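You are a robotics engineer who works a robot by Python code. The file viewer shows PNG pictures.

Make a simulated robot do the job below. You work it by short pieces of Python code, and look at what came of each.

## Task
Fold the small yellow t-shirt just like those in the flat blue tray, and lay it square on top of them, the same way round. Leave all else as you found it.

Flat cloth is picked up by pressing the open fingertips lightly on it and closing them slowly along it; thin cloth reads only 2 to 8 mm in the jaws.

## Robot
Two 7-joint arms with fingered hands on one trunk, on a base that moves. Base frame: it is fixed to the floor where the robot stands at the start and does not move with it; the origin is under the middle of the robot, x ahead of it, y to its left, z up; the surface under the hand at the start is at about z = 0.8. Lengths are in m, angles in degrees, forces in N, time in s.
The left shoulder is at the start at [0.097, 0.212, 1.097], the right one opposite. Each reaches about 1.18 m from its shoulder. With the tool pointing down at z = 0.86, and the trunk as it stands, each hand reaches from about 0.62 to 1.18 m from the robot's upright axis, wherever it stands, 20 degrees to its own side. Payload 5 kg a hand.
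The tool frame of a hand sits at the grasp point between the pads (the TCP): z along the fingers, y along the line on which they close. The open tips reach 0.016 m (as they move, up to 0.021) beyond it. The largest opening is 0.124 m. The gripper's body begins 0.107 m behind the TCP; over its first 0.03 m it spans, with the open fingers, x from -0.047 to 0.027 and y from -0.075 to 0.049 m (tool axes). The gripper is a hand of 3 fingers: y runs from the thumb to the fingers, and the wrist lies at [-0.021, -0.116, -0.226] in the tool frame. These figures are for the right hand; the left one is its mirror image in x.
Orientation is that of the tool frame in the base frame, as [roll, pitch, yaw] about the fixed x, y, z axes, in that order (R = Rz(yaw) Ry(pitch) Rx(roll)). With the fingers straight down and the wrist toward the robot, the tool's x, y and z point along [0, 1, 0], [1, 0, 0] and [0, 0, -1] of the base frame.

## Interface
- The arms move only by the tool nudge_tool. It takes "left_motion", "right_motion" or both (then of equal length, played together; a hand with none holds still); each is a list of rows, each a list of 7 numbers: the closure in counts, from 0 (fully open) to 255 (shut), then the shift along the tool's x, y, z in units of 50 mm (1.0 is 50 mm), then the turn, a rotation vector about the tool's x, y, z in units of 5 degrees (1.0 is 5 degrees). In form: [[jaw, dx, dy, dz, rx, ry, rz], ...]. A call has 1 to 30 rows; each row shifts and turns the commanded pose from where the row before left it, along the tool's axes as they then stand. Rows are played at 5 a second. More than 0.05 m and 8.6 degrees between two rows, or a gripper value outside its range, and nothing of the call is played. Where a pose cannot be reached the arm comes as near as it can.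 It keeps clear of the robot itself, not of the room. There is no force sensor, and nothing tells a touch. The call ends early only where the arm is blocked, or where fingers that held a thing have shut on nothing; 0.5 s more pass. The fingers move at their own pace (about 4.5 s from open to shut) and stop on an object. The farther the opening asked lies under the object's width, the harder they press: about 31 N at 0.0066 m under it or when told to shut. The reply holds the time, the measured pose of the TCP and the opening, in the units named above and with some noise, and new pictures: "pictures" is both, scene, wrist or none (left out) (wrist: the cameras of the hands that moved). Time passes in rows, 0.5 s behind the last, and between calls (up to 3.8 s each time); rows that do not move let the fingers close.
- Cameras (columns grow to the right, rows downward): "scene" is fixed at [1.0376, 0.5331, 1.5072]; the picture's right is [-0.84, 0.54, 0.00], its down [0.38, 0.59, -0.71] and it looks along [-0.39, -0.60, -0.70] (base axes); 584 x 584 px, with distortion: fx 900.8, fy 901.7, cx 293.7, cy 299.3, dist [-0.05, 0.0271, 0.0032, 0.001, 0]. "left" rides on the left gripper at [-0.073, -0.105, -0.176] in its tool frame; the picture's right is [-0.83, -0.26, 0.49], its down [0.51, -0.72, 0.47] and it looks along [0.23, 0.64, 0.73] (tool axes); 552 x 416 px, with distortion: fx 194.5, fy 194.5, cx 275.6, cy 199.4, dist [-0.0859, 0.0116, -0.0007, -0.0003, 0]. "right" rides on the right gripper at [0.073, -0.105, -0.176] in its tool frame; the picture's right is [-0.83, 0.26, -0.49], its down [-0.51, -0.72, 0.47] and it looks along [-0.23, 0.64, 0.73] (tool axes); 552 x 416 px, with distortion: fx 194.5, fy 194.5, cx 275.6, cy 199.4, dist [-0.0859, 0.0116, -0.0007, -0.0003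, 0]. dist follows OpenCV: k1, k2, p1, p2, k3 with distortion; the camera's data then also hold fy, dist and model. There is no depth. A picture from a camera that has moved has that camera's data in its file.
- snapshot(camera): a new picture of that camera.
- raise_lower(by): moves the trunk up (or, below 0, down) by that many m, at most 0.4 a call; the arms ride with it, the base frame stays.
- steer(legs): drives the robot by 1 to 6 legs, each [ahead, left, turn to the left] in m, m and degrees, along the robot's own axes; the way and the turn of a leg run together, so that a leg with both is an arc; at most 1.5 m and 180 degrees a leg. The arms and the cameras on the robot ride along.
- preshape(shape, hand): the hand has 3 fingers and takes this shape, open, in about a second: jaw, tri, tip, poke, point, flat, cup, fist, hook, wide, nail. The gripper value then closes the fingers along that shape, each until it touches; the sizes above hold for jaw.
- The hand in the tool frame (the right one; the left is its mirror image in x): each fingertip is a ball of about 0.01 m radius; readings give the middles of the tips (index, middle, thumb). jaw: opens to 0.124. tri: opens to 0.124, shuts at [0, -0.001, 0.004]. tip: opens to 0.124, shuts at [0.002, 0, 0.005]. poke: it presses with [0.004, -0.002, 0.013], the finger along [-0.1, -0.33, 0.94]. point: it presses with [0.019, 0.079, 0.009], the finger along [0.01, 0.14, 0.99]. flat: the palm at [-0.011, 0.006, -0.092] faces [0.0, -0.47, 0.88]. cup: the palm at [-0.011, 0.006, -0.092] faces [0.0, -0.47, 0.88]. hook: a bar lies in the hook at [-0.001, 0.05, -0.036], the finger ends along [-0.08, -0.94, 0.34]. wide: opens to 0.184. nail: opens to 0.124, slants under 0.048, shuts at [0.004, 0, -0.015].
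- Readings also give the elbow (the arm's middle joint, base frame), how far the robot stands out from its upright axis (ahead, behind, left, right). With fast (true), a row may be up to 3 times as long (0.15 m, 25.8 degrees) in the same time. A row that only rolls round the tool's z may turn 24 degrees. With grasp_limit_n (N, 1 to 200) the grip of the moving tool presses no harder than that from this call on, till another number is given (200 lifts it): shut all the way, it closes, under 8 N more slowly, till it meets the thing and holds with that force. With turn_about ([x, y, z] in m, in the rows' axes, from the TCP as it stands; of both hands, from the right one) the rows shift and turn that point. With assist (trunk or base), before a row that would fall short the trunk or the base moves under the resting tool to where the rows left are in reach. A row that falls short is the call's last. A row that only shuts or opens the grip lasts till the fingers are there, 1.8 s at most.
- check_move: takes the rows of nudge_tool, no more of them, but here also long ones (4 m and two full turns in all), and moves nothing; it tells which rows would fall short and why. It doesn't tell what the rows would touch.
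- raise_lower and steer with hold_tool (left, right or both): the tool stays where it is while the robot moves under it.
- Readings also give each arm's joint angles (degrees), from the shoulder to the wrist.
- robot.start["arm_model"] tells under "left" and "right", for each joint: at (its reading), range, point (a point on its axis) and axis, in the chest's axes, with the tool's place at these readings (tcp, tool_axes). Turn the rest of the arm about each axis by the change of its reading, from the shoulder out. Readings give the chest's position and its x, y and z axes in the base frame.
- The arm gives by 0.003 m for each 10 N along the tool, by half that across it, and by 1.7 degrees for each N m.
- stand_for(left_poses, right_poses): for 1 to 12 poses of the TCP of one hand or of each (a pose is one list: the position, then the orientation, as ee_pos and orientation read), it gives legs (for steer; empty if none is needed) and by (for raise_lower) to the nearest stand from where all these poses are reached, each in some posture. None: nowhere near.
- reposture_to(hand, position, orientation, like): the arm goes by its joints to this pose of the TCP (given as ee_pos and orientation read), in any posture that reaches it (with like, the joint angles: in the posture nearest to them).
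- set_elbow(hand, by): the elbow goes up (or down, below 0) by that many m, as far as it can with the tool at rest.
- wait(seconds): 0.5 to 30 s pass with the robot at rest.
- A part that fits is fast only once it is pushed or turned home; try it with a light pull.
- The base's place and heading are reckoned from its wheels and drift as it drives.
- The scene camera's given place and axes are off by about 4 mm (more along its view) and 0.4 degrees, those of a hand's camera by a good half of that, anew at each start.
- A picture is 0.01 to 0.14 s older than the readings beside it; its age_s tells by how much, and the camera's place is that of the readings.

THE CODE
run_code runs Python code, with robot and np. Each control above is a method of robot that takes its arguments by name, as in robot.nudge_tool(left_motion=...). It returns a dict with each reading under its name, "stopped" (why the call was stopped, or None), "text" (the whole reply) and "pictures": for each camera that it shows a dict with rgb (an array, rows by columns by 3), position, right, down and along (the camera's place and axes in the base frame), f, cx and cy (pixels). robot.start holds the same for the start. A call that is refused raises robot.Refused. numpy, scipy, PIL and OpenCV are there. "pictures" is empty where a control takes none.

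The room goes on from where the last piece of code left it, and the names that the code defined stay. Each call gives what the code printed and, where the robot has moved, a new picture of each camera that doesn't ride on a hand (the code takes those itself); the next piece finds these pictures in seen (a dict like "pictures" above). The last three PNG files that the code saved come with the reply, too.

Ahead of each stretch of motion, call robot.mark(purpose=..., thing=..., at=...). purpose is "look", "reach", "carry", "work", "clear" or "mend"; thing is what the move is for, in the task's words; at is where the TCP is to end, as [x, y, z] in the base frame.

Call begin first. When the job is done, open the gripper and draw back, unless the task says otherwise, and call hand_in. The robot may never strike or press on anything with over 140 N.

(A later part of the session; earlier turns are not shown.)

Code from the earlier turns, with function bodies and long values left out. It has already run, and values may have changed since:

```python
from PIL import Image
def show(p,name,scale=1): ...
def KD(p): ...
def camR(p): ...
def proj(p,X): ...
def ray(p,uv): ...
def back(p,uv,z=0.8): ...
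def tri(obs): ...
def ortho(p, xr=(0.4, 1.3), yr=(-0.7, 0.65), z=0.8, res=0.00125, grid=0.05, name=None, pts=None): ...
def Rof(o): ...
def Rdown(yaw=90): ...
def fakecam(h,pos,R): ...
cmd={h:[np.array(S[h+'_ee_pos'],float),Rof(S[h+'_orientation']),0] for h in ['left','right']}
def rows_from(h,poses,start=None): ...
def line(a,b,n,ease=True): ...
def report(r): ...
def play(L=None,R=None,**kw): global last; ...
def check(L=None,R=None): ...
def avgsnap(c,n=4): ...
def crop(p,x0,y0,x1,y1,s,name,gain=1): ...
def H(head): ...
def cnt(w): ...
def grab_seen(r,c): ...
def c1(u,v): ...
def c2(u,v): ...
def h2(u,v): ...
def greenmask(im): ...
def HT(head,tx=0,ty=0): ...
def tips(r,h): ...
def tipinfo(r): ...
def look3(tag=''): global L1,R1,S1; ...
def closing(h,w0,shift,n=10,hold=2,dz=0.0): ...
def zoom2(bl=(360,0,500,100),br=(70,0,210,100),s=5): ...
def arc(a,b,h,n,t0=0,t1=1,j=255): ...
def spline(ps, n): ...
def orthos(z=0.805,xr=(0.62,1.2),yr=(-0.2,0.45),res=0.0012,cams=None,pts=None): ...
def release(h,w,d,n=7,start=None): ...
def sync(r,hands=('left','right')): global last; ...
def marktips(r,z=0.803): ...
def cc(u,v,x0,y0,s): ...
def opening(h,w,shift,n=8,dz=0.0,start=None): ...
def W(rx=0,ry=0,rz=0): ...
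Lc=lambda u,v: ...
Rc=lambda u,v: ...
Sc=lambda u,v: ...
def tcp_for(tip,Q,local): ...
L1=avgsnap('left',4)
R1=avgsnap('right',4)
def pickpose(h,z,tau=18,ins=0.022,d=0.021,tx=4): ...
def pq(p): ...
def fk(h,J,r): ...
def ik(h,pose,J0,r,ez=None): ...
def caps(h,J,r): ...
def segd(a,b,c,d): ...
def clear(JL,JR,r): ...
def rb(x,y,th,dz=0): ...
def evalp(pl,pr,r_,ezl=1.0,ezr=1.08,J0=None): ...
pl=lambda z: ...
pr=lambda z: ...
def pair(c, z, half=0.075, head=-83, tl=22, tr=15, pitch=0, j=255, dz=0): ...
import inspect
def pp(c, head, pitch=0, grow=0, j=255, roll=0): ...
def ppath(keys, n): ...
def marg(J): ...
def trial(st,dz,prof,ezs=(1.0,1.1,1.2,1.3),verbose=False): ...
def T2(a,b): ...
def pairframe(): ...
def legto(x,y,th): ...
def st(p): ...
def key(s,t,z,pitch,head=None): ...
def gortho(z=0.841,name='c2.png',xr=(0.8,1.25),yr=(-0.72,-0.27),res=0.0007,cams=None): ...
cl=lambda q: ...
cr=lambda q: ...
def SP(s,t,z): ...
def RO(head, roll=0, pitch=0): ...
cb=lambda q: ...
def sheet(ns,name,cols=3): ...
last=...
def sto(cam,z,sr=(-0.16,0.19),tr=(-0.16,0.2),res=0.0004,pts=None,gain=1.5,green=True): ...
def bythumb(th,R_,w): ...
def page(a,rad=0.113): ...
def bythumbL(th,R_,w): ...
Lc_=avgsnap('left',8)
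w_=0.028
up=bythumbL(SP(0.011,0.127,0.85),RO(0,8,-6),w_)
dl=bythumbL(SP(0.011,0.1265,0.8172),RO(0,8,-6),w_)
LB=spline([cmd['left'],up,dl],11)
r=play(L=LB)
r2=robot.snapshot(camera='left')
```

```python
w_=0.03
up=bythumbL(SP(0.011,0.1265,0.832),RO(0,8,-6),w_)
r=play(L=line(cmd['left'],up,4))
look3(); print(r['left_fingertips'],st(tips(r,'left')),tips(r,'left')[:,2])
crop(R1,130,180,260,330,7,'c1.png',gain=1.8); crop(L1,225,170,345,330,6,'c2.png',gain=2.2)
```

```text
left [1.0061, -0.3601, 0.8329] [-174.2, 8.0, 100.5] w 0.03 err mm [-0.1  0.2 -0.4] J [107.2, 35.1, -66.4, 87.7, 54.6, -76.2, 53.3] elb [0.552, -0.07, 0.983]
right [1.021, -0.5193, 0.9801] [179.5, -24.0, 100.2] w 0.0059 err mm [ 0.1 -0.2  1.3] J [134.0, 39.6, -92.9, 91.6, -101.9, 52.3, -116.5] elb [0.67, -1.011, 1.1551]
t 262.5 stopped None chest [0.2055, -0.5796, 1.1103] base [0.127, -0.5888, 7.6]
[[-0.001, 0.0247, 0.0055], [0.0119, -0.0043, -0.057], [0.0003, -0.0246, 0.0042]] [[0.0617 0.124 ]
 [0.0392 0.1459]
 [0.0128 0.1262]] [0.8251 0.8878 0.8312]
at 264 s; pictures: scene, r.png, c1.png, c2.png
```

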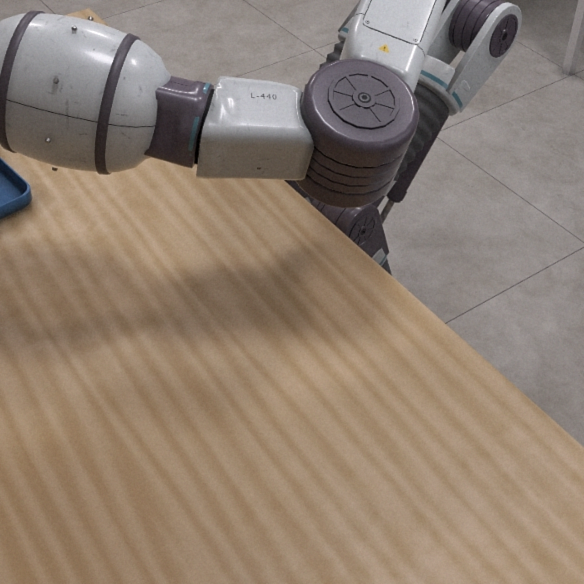

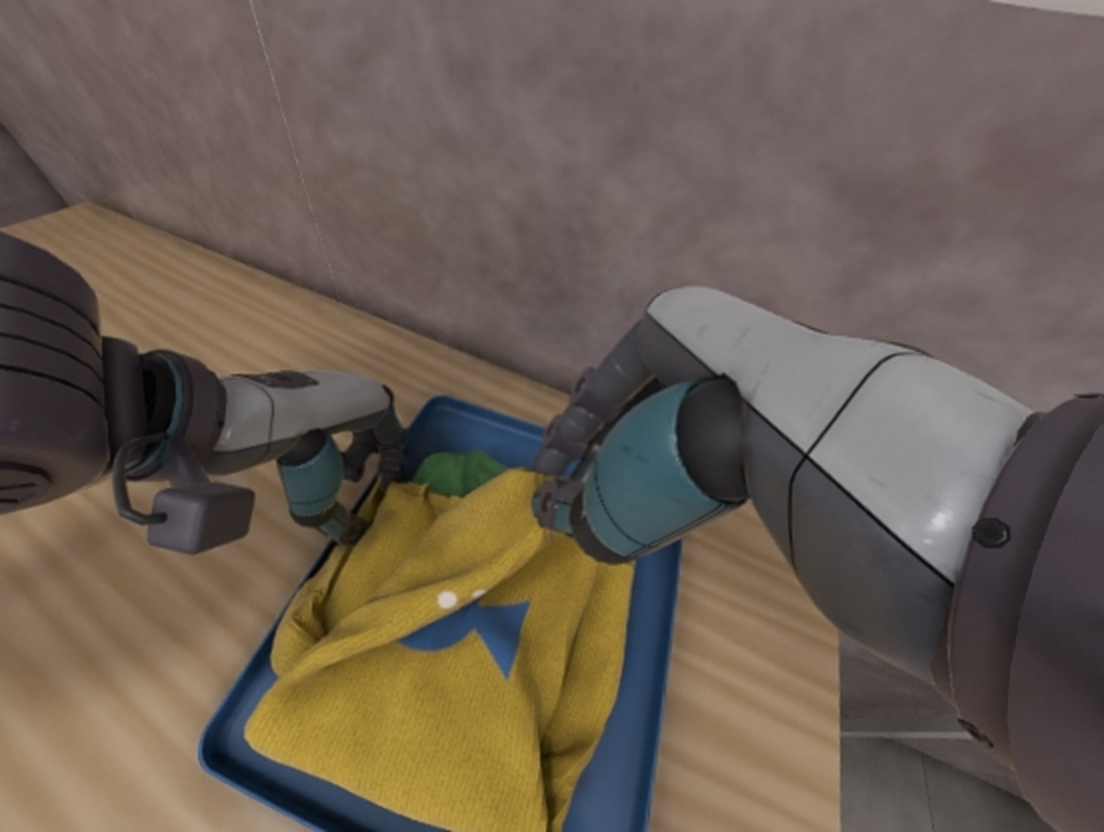

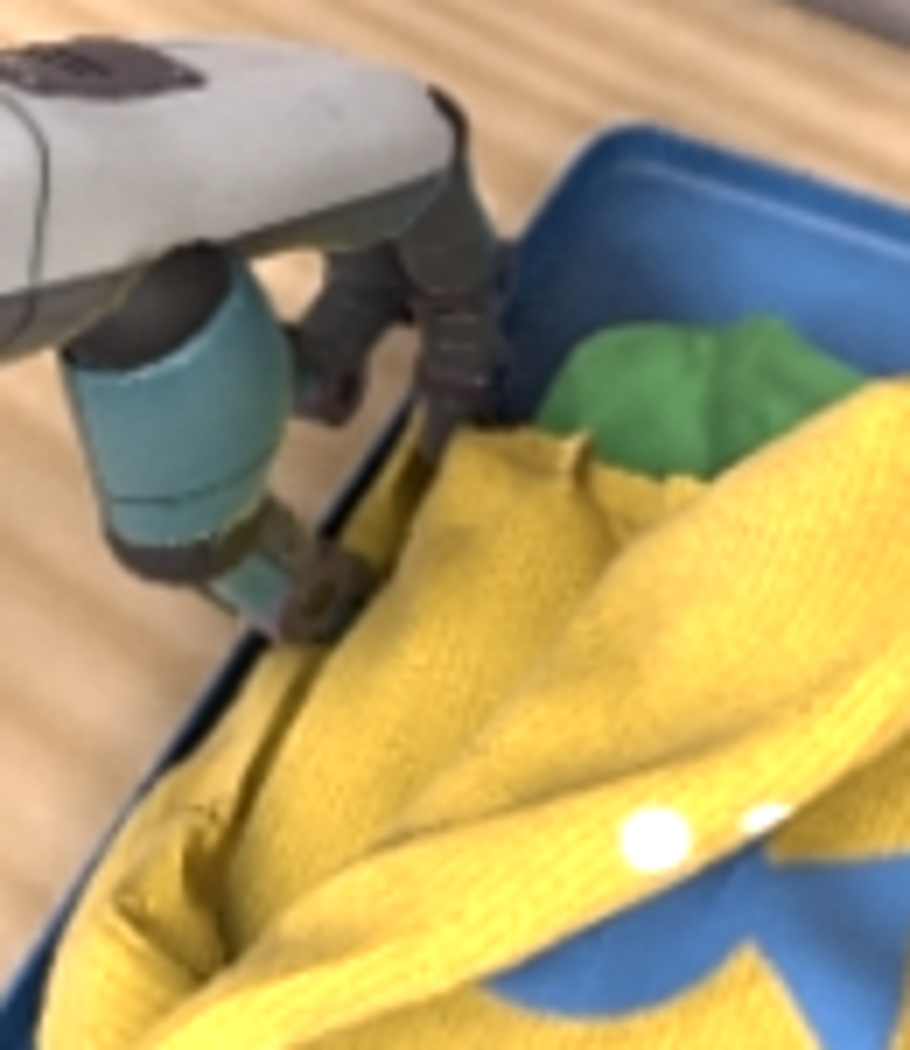

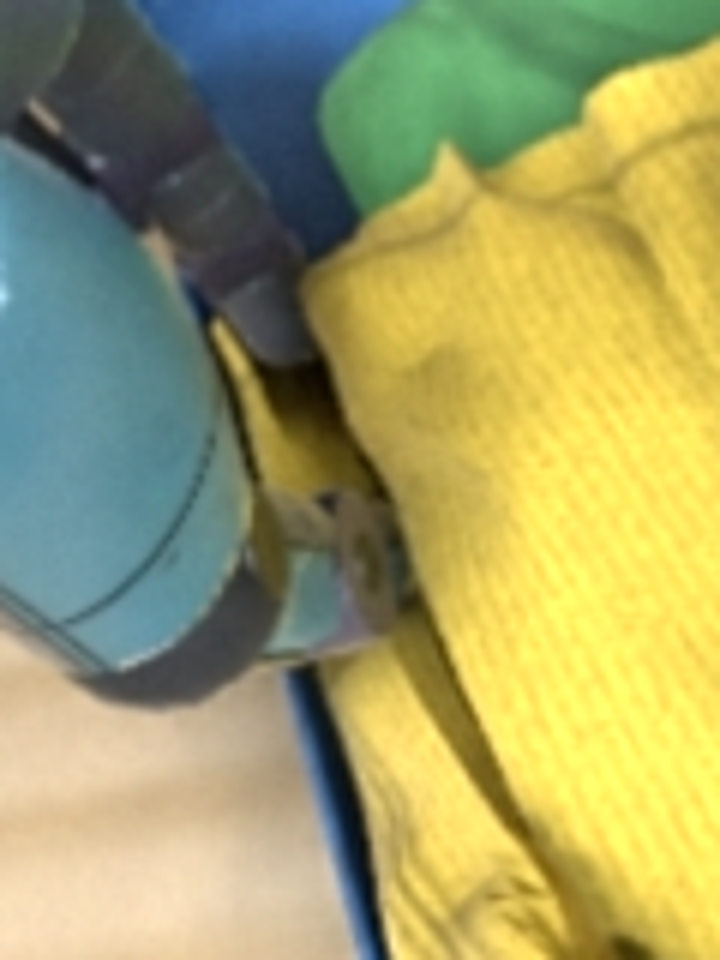

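```python
dl=bythumbL(SP(0.011,0.1245,0.8150),RO(0,-5,-3),0.027); dl[2]=cmd['left'][2]
print(evalp(dl,cmd['right'],last,0.98,1.155)[2])
r=play(L=line(cmd['left'],dl,6))
look3(); print(r['left_fingertips'],st(tips(r,'left')),tips(r,'left')[:,2])
crop(R1,130,180,260,330,7,'c1.png',gain=1.8); crop(L1,225,170,345,330,6,'c2.png',gain=2.2)
```

```text
JL [108.  31. -69.  88.  44. -84.  53.] JR [ 134.   40.  -93.   91. -102.   52. -116.] elL [ 0.57 -0.1   0.98] elR [ 0.67 -1.01  1.15] err 0.000 0.000 [(0.063, 'cam', 'fing'), (0.097, 'hand', 'fing')]
left [1.0058, -0.3635, 0.8227] [-177.5, -5.0, 100.6] w 0.0311 err mm [ 0.7 -0.5  5.1] J [109.7, 31.8, -72.0, 88.4, 45.2, -82.9, 54.3] elb [0.572, -0.092, 0.9939]
right [1.0204, -0.5195, 0.9805] [179.5, -24.0, 100.2] w 0.0059 err mm [-0.5 -0.4  1.7] J [134.0, 39.6, -92.9, 91.6, -101.9, 52.3, -116.5] elb [0.67, -1.0109, 1.154]
t 266.9 stopped None chest [0.2046, -0.5798, 1.1102] base [0.127, -0.5888, 7.6]
[[-0.0005, 0.0235, 0.0048], [0.0119, -0.0043, -0.057], [0.0007, -0.0258, 0.0037]] [[0.0601 0.1229]
 [0.035  0.1297]
 [0.0109 0.1237]] [0.8169 0.8807 0.8202]
at 267 s; pictures: scene, r.png, c1.png, c2.png
```

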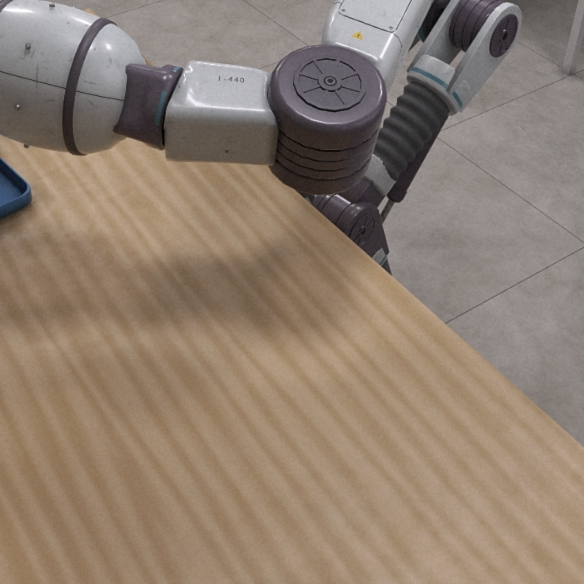

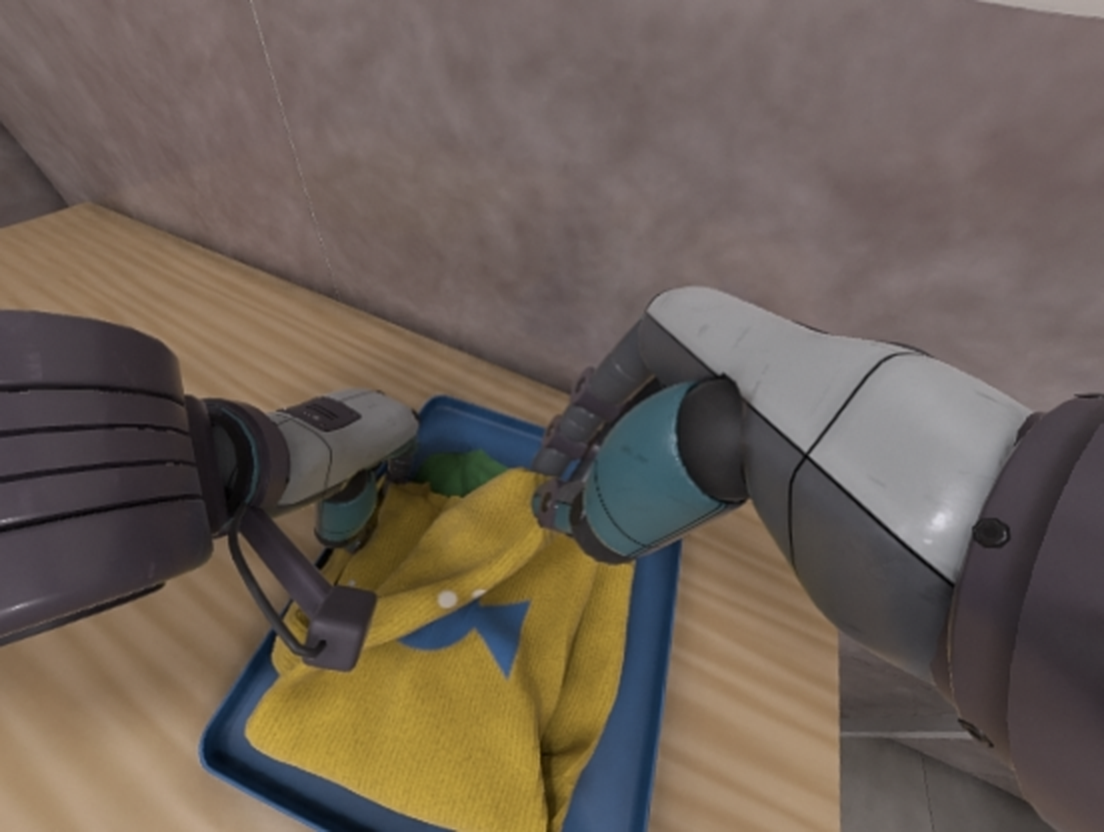

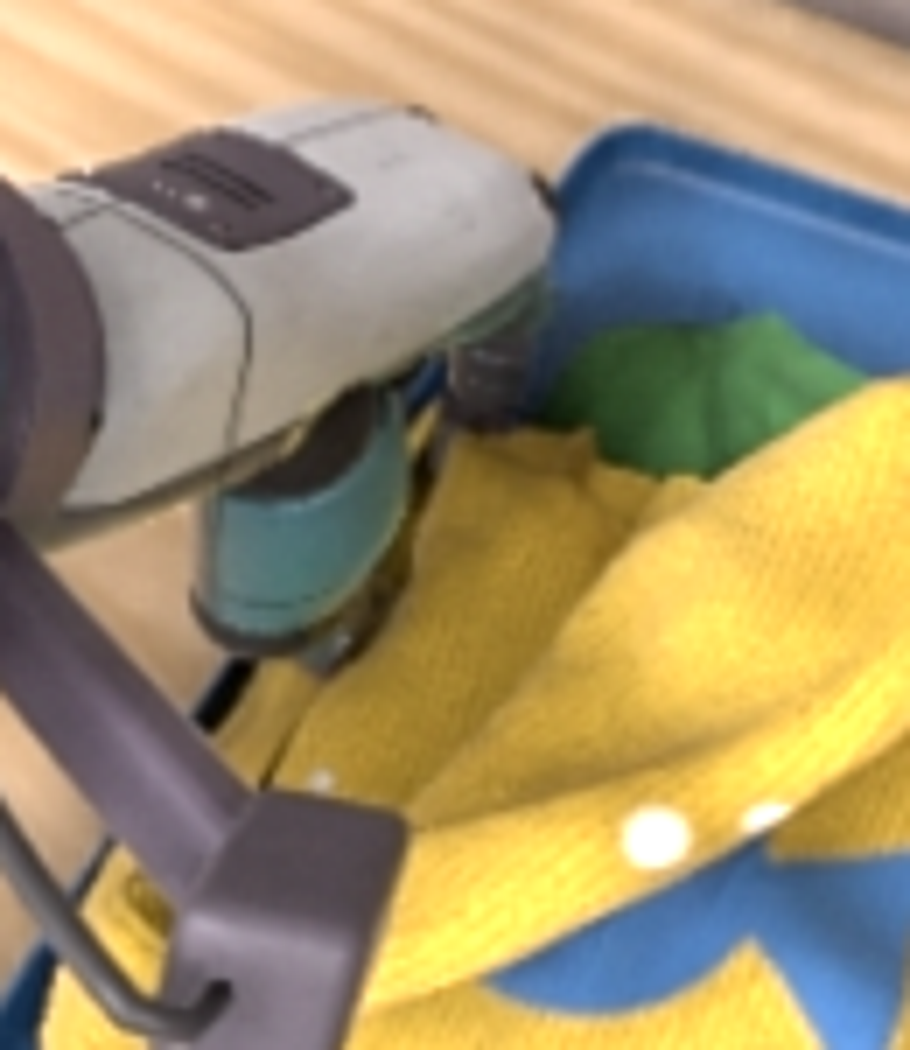

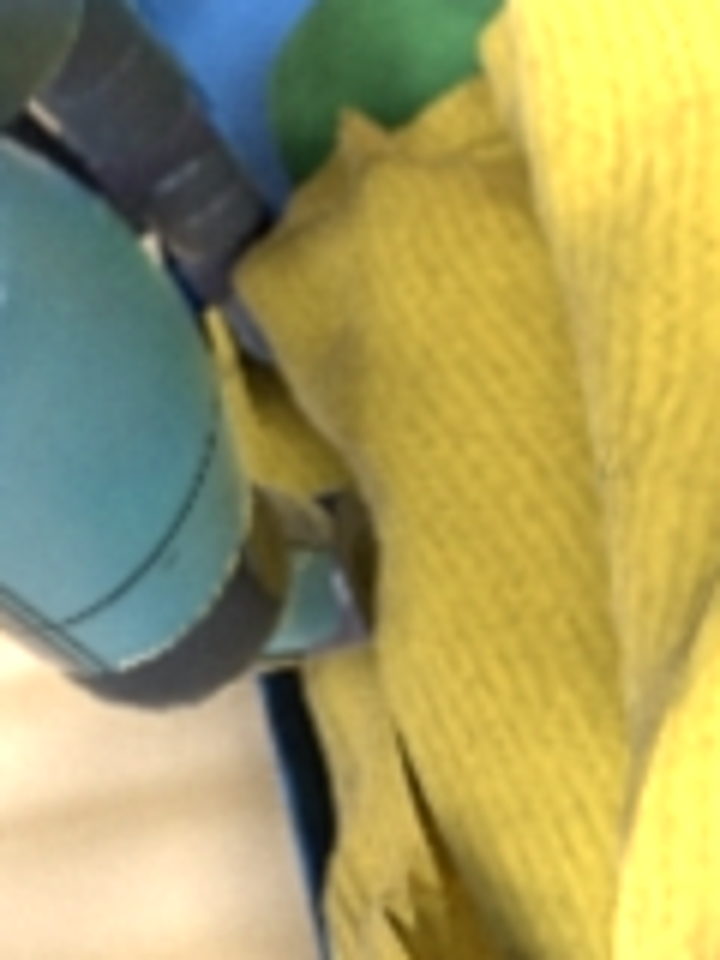

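```python
p_,R_,_=cmd['left']
LB=[[p_+np.array([0,0,-0.001*i/10]),R_,cnt(0.03*(1-i/10))] for i in range(1,11)]
LB[-1][2]=255; LB+=[LB[-1]]*2
r=play(L=LB)
look3(); print(r['left_fingertips'],st(tips(r,'left')),tips(r,'left')[:,2])
crop(L1,225,170,345,330,6,'c2.png',gain=2.4)
```

```text
left [1.0054, -0.3633, 0.8202] [-177.1, -5.0, 100.6] w 0.0059 err mm [ 0.3 -0.3  3.6] J [109.7, 31.8, -72.0, 88.2, 45.4, -82.9, 54.2] elb [0.5718, -0.093, 0.993]
right [1.0205, -0.5196, 0.9805] [179.5, -24.0, 100.2] w 0.0059 err mm [-0.4 -0.5  1.7] J [134.0, 39.6, -92.9, 91.6, -101.9, 52.3, -116.5] elb [0.67, -1.0111, 1.1551]
t 269.7 stopped None chest [0.2048, -0.5798, 1.1102] base [0.127, -0.5888, 7.6]
[[-0.0038, 0.0059, 0.0029], [0.0116, -0.003, -0.0712], [0.0015, -0.006, 0.0004]] [[0.0422 0.1196]
 [0.037  0.1285]
 [0.0304 0.1246]] [0.8167 0.8922 0.8202]
at 271 s; pictures: scene, l.png, r.png, c2.png
```

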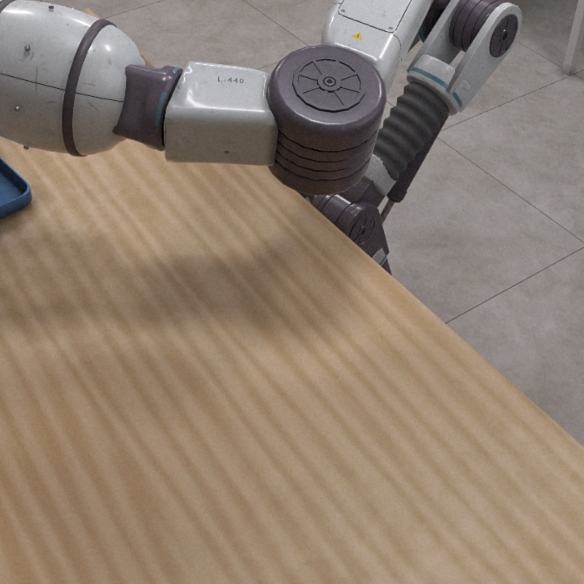

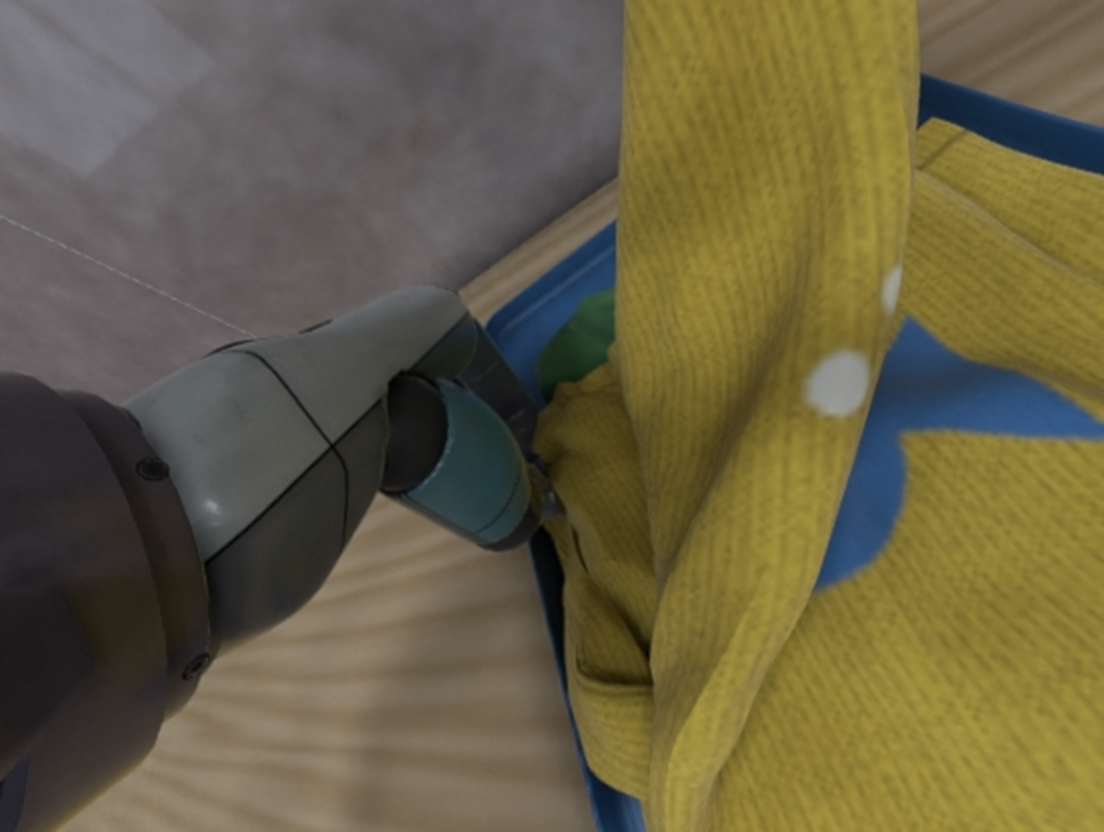

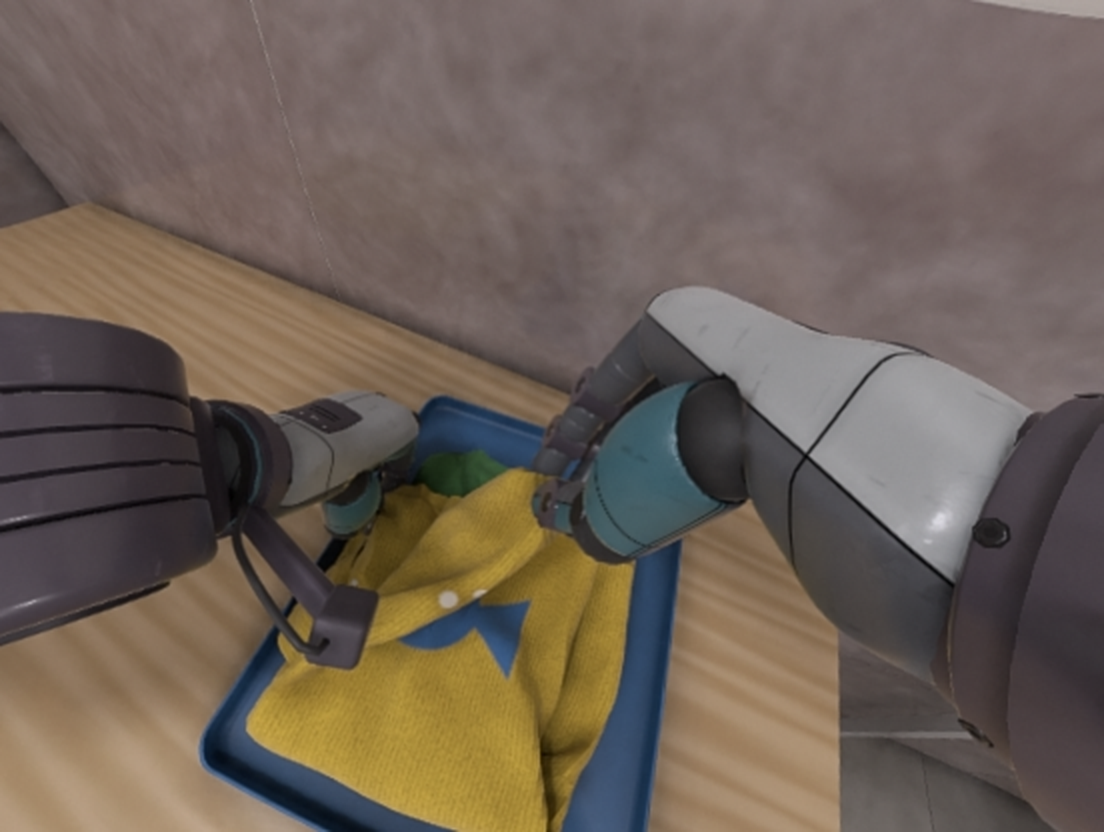

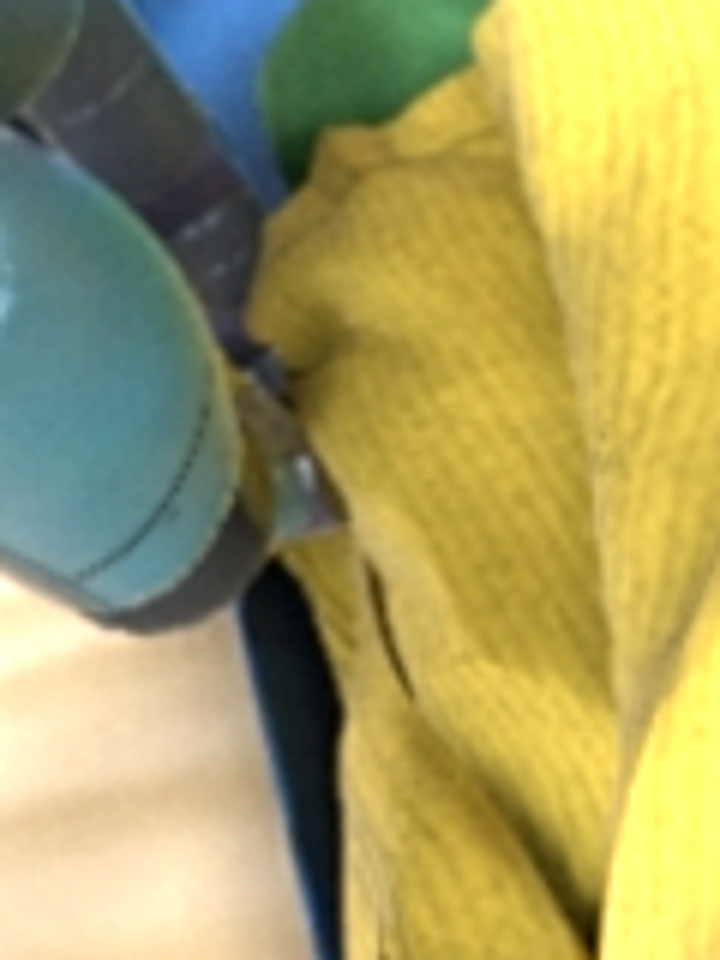

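```python
print(st(cmd['left'][0]))
LB=spline([cmd['left'],[SP(0.038,0.127,0.845),RO(0,2,-3),255],[SP(0.044,0.124,0.87),RO(0,10,-2),255],[SP(0.05,0.108,0.888),RO(0,16,0),255]],9)
robot.mark(purpose='mend',thing='small yellow t-shirt',at=[float(x) for x in SP(0.065,0.04,0.875)])
r=play(L=LB)
if r['stopped']: sync(r,hands=('left',))
look3(); print(r['left_fingertips'])
crop(R1,110,180,280,380,5,'c1.png',gain=1.6)
```

```text
[0.0362 0.1235]
left [1.0199, -0.3717, 0.8865] [-179.8, 15.0, 100.5] w 0.0 err mm [-1.6  4.  -1.5] J [108.0, 36.4, -63.4, 90.3, 54.5, -72.0, 57.0] elb [0.5471, -0.0601, 0.9901]
right [1.021, -0.5193, 0.98] [179.6, -24.0, 100.2] w 0.0059 err mm [ 0.1 -0.2  1.2] J [134.2, 39.6, -92.8, 91.6, -101.8, 52.4, -116.5] elb [0.6698, -1.0109, 1.1531]
t 273.0 stopped stopped in row 9 (left hand): the held thing left the tool; the commanded pose is now the measured one chest [0.2059, -0.5797, 1.1086] base [0.127, -0.5888, 7.6]
left [1.0199, -0.3717, 0.8865] [-179.8, 15.0, 100.5] w 0.0 err mm [0. 0. 0.] J [108.0, 36.4, -63.4, 90.3, 54.5, -72.0, 57.0] elb [0.5471, -0.0601, 0.9901]
right [1.021, -0.5193, 0.98] [179.6, -24.0, 100.2] w 0.0059 err mm [ 0.1 -0.2  1.2] J [134.2, 39.6, -92.8, 91.6, -101.8, 52.4, -116.5] elb [0.6698, -1.0109, 1.1531]
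t 273.0 stopped stopped in row 9 (left hand): the held thing left the tool; the commanded pose is now the measured one chest [0.2059, -0.5797, 1.1086] base [0.127, -0.5888, 7.6]
[[-0.0031, 0.0068, 0.0058], [0.0134, -0.0038, -0.0589], [0.0005, -0.007, 0.0041]]
at 273 s; pictures: scene, l.png, r.png, c1.png
```

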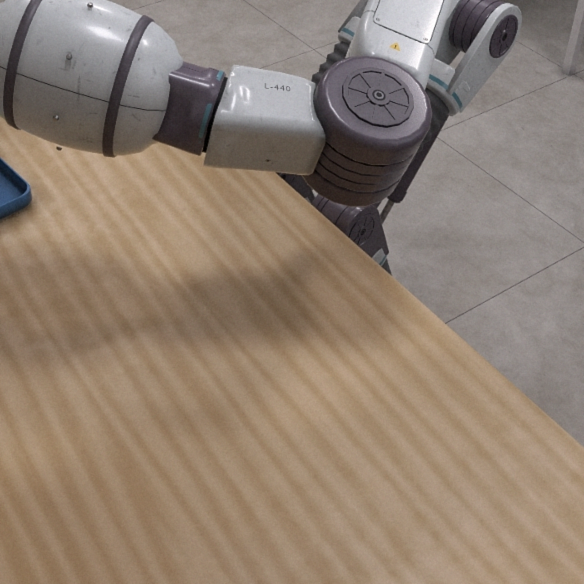

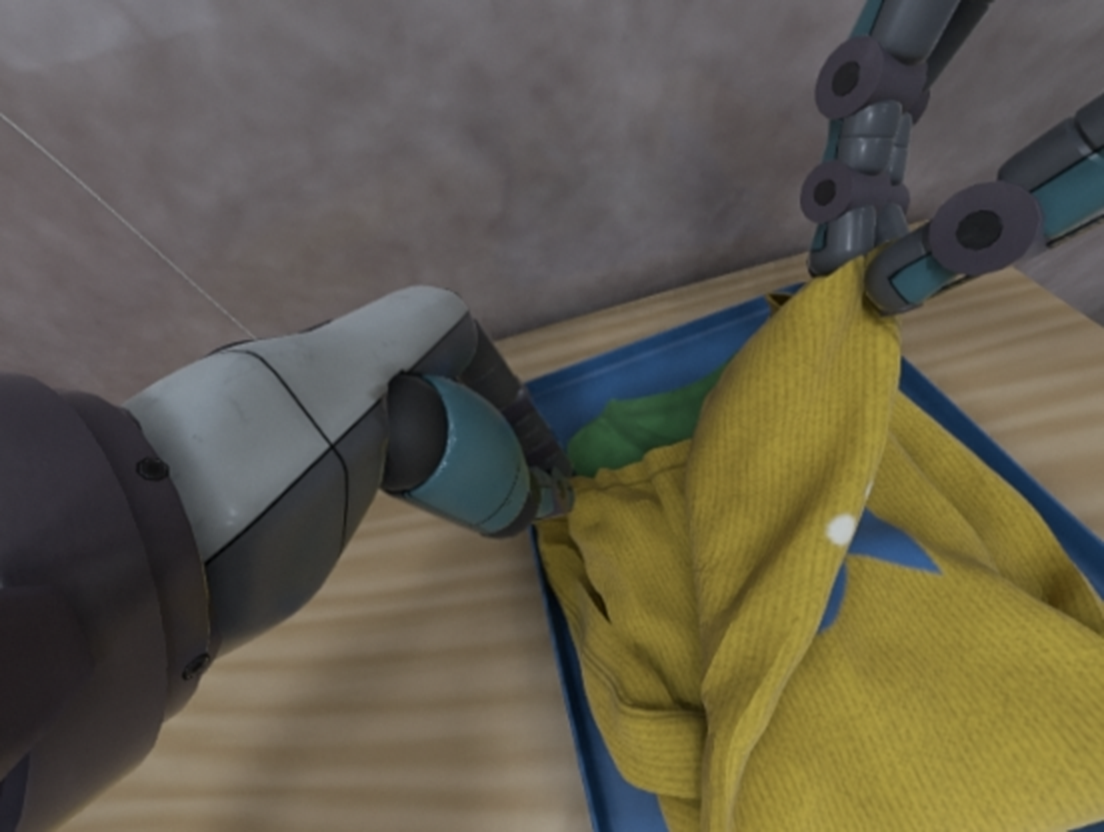

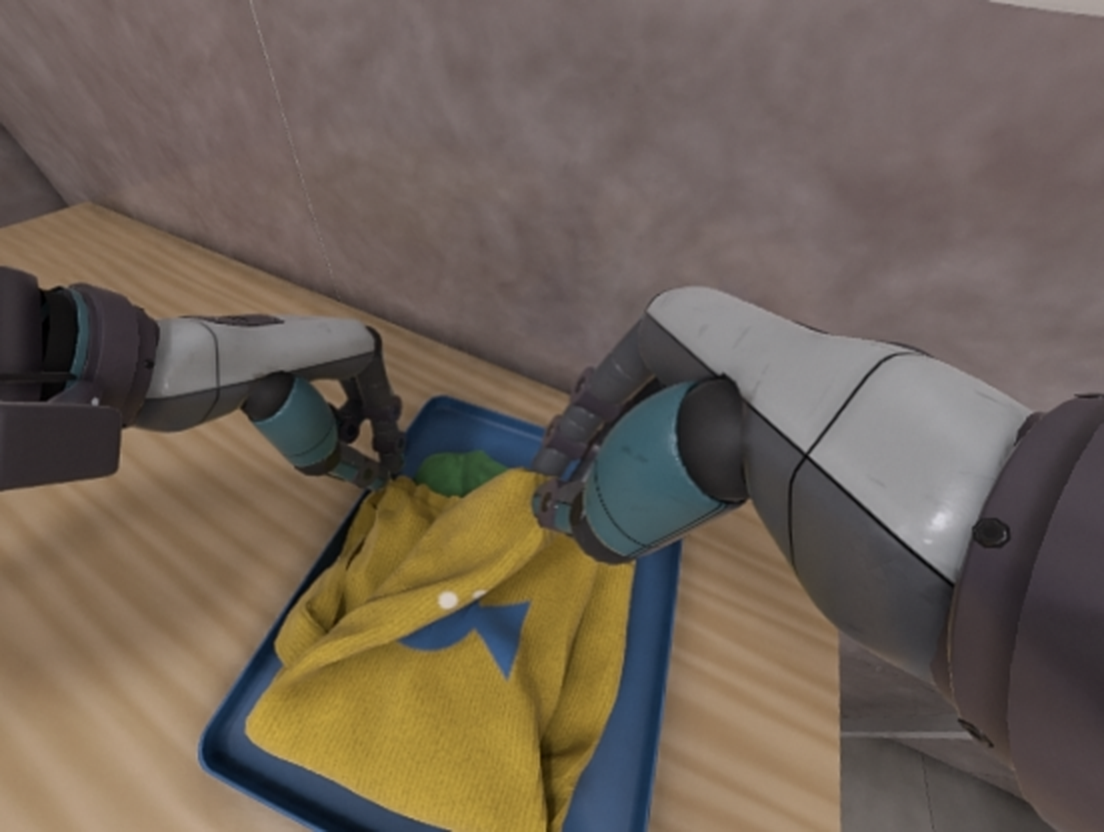

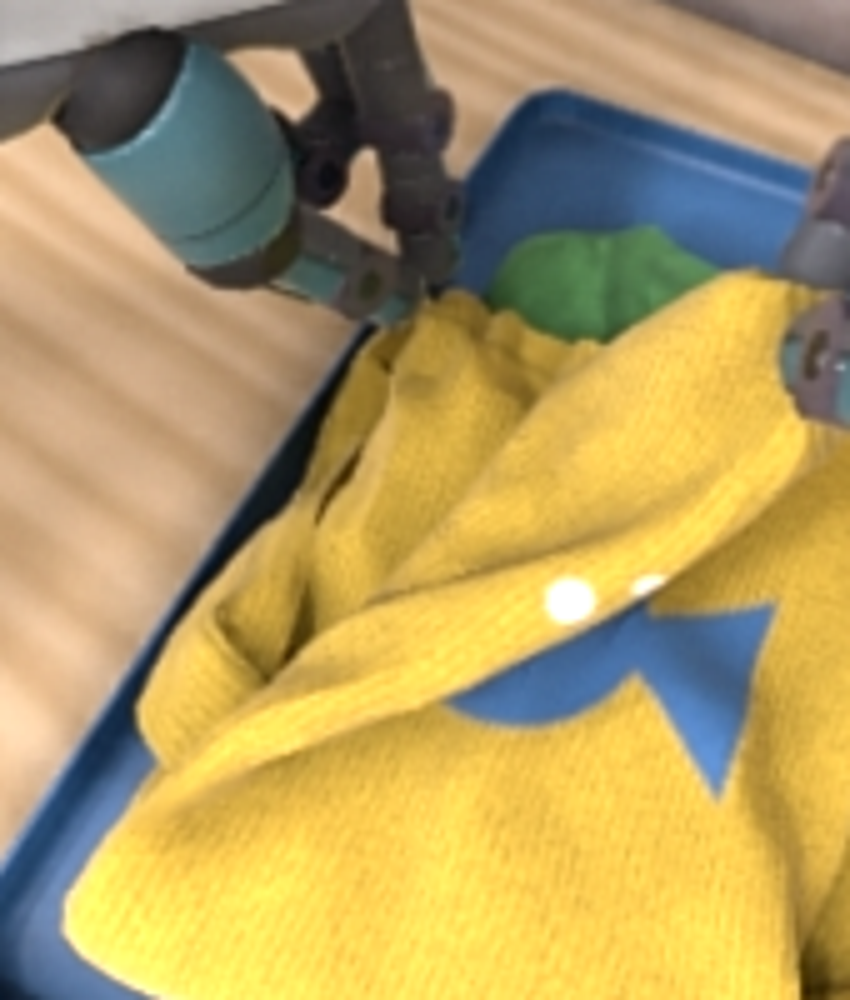

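```python
Lc_=avgsnap('left',8);Rc_=avgsnap('right',8)
crop(Lc_,250,215,385,416,5,'c1.png',gain=2.0)
Image.fromarray(np.hstack([sto(cm,0.828,(-0.13,0.11),(0.03,0.17),0.00025,gain=1.8) for cm in (Lc_,Rc_)])).save('c2.png')
crop(Rc_,120,225,220,350,8,'c3.png',gain=1.8)
print(st(Lc_['position']),Lc_['position'],st(Rc_['position']),Rc_['position'])
```

```text
[-0.0558  0.0871] [ 0.9213 -0.4155  1.0744] [-0.0825 -0.037 ] [ 0.9176 -0.5424  1.1685]
at 273 s; pictures: c1.png, c2.png, c3.png
```

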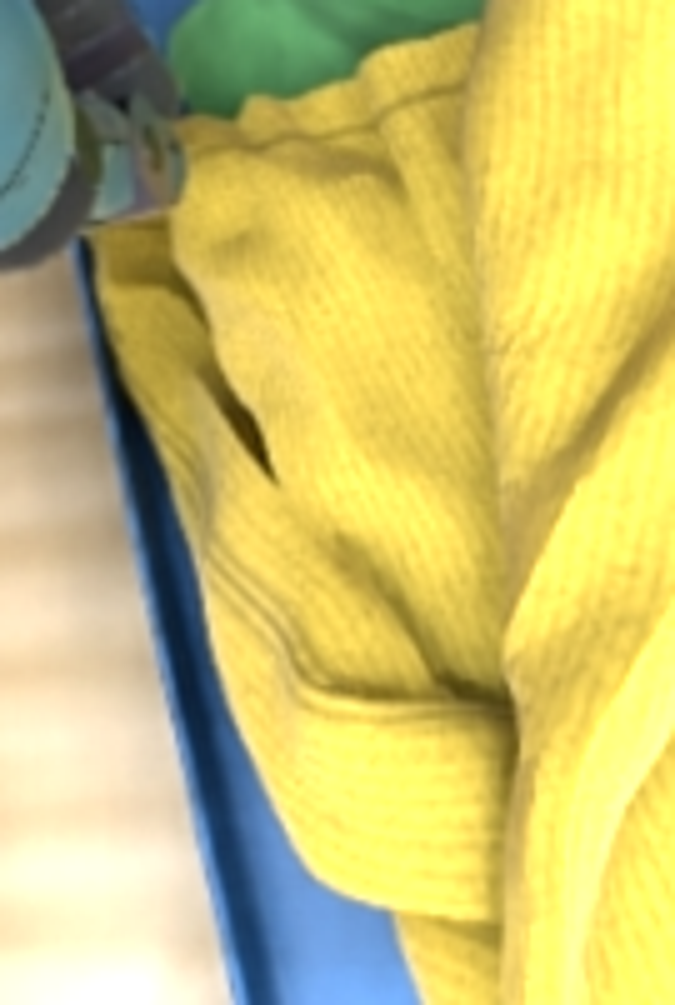

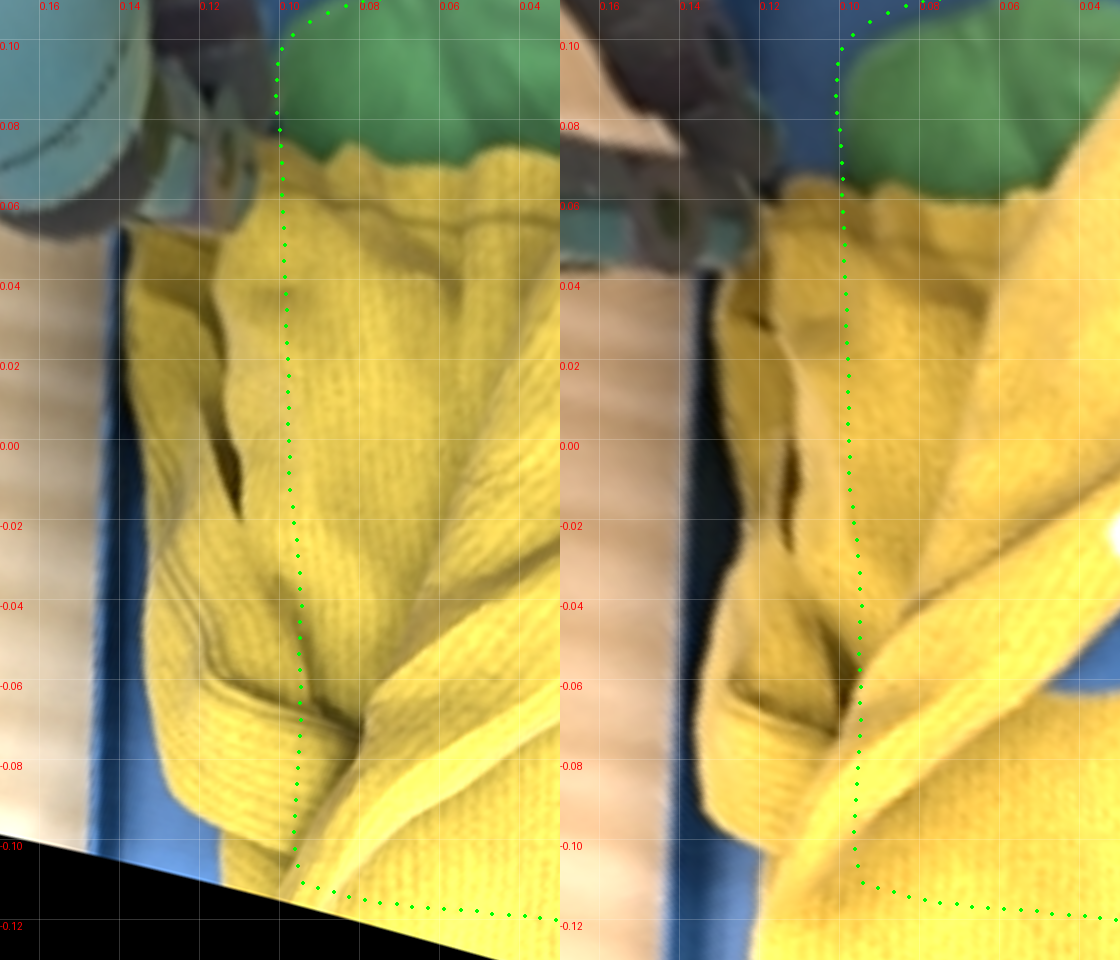

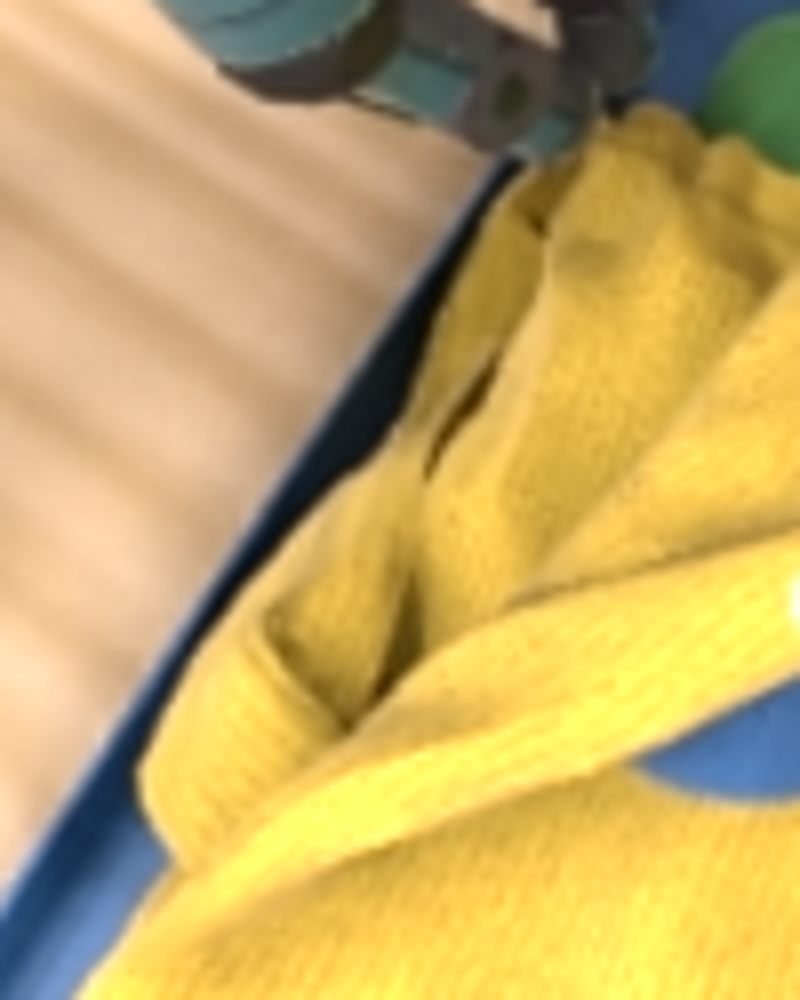

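```python
c1_=lambda q:(250+q[0]/5-0.5,215+q[1]/5-0.5); c3_=lambda q:(120+q[0]/8-0.5,225+q[1]/8-0.5)
for k_,a,b in [('seam bend',(300,690),(265,620)),('slot near',(277,487),(428,478)),('slot far',(200,375),(495,360)),('dent',(190,295),(540,228)),('bulge',(320,875),(140,790)),('waist',(205,545),(390,450)),('valley',(440,680),(378,695)),('hem bump',(250,100),(730,138)),('dimple',(235,243),(590,255))]:
    p,e=tri([(Lc_,c1_(a)),(Rc_,c3_(b))]); print(k_,st(p),p[2].round(3),np.round(np.linalg.norm(e,axis=1),1))
J0=[last['left_joint angles'],last['right_joint angles']]
for hd in (-90,-70,90,70):
  for pos,rl in (((-0.015,0.12,0.85),20),((-0.0,0.10,0.915),25),((0.015,0.035,0.875),35)):
    a=[SP(*pos),RO(hd,rl if hd<0 else rl+25,0),0]; print(hd,pos,evalp(a,cmd['right'],last,0.98,1.155,J0)[2])
```

```text
seam bend [-0.0607  0.1167] 0.849 [3.  1.9]
slot near [-0.0249  0.1098] 0.834 [3.4 2.3]
slot far [0.0083 0.1214] 0.81 [4.  2.9]
dent [0.0256 0.115 ] 0.836 [0.5 0.3]
bulge [-0.091   0.1255] 0.838 [5.2 3.3]
waist [-0.0228  0.1331] 0.806 [1.4 1. ]
valley [-0.0659  0.0912] 0.848 [2.  1.3]
hem bump [0.0586 0.0828] 0.848 [2.9 2. ]
dimple [0.0255 0.0991] 0.845 [3.5 2.5]
-90 (-0.015, 0.12, 0.85) JL [106.  39. -66.  75. 122. -66. -64.] JR [ 134.   40.  -93.   91. -102.   52. -116.] elL [ 0.53 -0.04  0.98] elR [ 0.67 -1.01  1.15] err 0.000 0.000 [(0.102, 'fing', 'fing'), (0.112, 'hand', 'fing')]
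-90 (-0.0, 0.1, 0.915) JL [106.  36. -58.  73. 121. -70. -61.] JR [ 134.   40.  -93.   91. -102.   52. -116.] elL [ 0.54 -0.06  0.98] elR [ 0.67 -1.01  1.15] err 0.000 0.000 [(0.083, 'fing', 'fing'), (0.096, 'hand', 'fing')]
-90 (0.015, 0.035, 0.875) JL [108.  33. -70.  67. -41.  59. 105.] JR [ 134.   40.  -93.   91. -102.   52. -116.] elL [ 0.56 -0.08  0.98] elR [ 0.67 -1.01  1.15] err 0.000 0.000 [(0.033, 'fing', 'fing'), (0.045, 'hand', 'fing')]
-70 (-0.015, 0.12, 0.85) JL [105.  44. -67.  84. 112. -53. -39.] JR [ 134.   40.  -93.   91. -102.   52. -116.] elL [ 0.5  -0.02  0.98] elR [ 0.67 -1.01  1.15] err 0.000 0.000 [(0.104, 'fing', 'fing'), (0.114, 'hand', 'fing')]
-70 (-0.0, 0.1, 0.915) JL [105.  41. -60.  82. 113. -57. -38.] JR [ 134.   40.  -93.   91. -102.   52. -116.] elL [ 0.52 -0.03  0.98] elR [ 0.67 -1.01  1.15] err 0.000 0.000 [(0.084, 'fing', 'fing'), (0.098, 'hand', 'fing')]
-70 (0.015, 0.035, 0.875) JL [107.  38. -72.  77. 132. -43. -51.] JR [ 134.   40.  -93.   91. -102.   52. -116.] elL [ 0.54 -0.05  0.98] elR [ 0.67 -1.01  1.15] err 0.000 0.000 [(0.037, 'fing', 'fing'), (0.048, 'hand', 'fing')]
90 (-0.015, 0.12, 0.85) JL [ 107.   34.  -61.   85.   78. -100.  138.] JR [ 134.   40.  -93.   91. -102.   52. -116.] elL [ 0.56 -0.08  0.98] elR [ 0.67 -1.01  1.15] err 0.000 0.000 [(0.154, 'fing', 'fing'), (0.163, 'wrist', 'cam')]
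90 (-0.0, 0.1, 0.915) JL [ 107.   30.  -52.   81.   77. -105.  137.] JR [ 134.   40.  -93.   91. -102.   52. -116.] elL [ 0.58 -0.1   0.98] elR [ 0.67 -1.01  1.15] err 0.000 0.000 [(0.099, 'fing', 'fing'), (0.156, 'wrist', 'cam')]
90 (0.015, 0.035, 0.875) JL [108.  29. -61.  78.  86. -89. 137.] JR [ 134.   40.  -93.   91. -102.   52. -116.] elL [ 0.58 -0.11  0.98] elR [ 0.67 -1.01  1.15] err 0.000 0.000 [(0.074, 'fing', 'fing'), (0.111, 'hand', 'fing')]
70 (-0.015, 0.12, 0.85) JL [106.  39. -63.  92.  72. -90. 125.] JR [ 134.   40.  -93.   91. -102.   52. -116.] elL [ 0.53 -0.05  0.98] elR [ 0.67 -1.01  1.15] err 0.000 0.000 [(0.154, 'fing', 'fing'), (0.162, 'cam', 'fing')]
70 (-0.0, 0.1, 0.915) JL [106.  35. -55.  89.  73. -94. 124.] JR [ 134.   40.  -93.   91. -102.   52. -116.] elL [ 0.55 -0.07  0.98] elR [ 0.67 -1.01  1.15] err 0.000 0.000 [(0.099, 'fing', 'fing'), (0.157, 'hand', 'fing')]
70 (0.015, 0.035, 0.875) JL [107.  34. -64.  86.  80. -77. 126.] JR [ 134.   40.  -93.   91. -102.   52. -116.] elL [ 0.56 -0.08  0.98] elR [ 0.67 -1.01  1.15] err 0.000 0.000 [(0.074, 'fing', 'fing'), (0.113, 'hand', 'fing')]
at 273 s; pictures: none, as the robot has not moved
```

```python
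def byfinger(fp,R_,w):
    # fp: place of the middle between the two fingertips' line at the thumb's x
    return [np.array(fp)-R_.apply([0,w/2+0.0095,0.0048]),R_,cnt(w)]
hl=byfinger(SP(-0.028,0.088,0.888),RO(-90,17,0),0.048)
mid=[SP(0.01,0.155,0.905),RO(-45,16,0),cnt(0.048)]
c_=[cmd['left'][0],cmd['left'][1],cnt(0.048)]
LB=spline([c_,mid,hl],17)
rc=check(L=LB); print(evalp(hl,cmd['right'],last,0.98,1.155)[2])
if rc['text'].startswith('every row'):
    robot.mark(purpose='mend',thing='small yellow t-shirt',at=[float(x) for x in hl[0]])
    r=robot.preshape(shape='jaw',hand='left'); last=r
    r=play(L=LB)
    look3(); print(r['left_fingertips'],st(tips(r,'left')),tips(r,'left')[:,2])
    Image.fromarray(np.hstack([sto(cm,0.84,(-0.13,0.11),(0.02,0.18),0.00025,tips(r,'left'),gain=1.6) for cm in (L1,R1)])).save('c2.png')
```

```text
every row is in reach
left fingertips at the last pose, as now bent (base frame): [[0.941, -0.388, 0.88], [0.95, -0.352, 0.943], [0.942, -0.37, 0.877]]
JL [106.  39. -60.  79. 115. -70. -57.] JR [ 134.   40.  -93.   91. -102.   52. -116.] elL [ 0.53 -0.04  0.98] elR [ 0.67 -1.01  1.15] err 0.000 0.000 [(0.097, 'fing', 'fing'), (0.108, 'hand', 'fing')]
left [0.9423, -0.3767, 0.883] [162.8, -0.2, 10.6] w 0.0484 err mm [-0.  -0.   0.2] J [100.2, 36.6, -50.6, 79.0, 108.3, -74.9, -54.6] elb [0.5269, -0.0579, 0.9461]
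right [1.0209, -0.5193, 0.9802] [179.5, -24.0, 100.3] w 0.0059 err mm [ 0.  -0.2  1.4] J [134.2, 39.6, -92.9, 91.6, -101.8, 52.4, -116.5] elb [0.6701, -1.0109, 1.1539]
t 278.3 stopped None chest [0.2056, -0.5797, 1.109] base [0.127, -0.5888, 7.6]
[[-0.0081, 0.0335, 0.0037], [0.0153, 0.0345, 0.0041], [-0.0001, -0.035, 0.004]] [[-0.0361  0.0883]
 [-0.0127  0.0873]
 [-0.0281  0.1537]] [0.8893 0.8893 0.8688]
at 278 s; pictures: scene, l.png, r.png, c2.png
```

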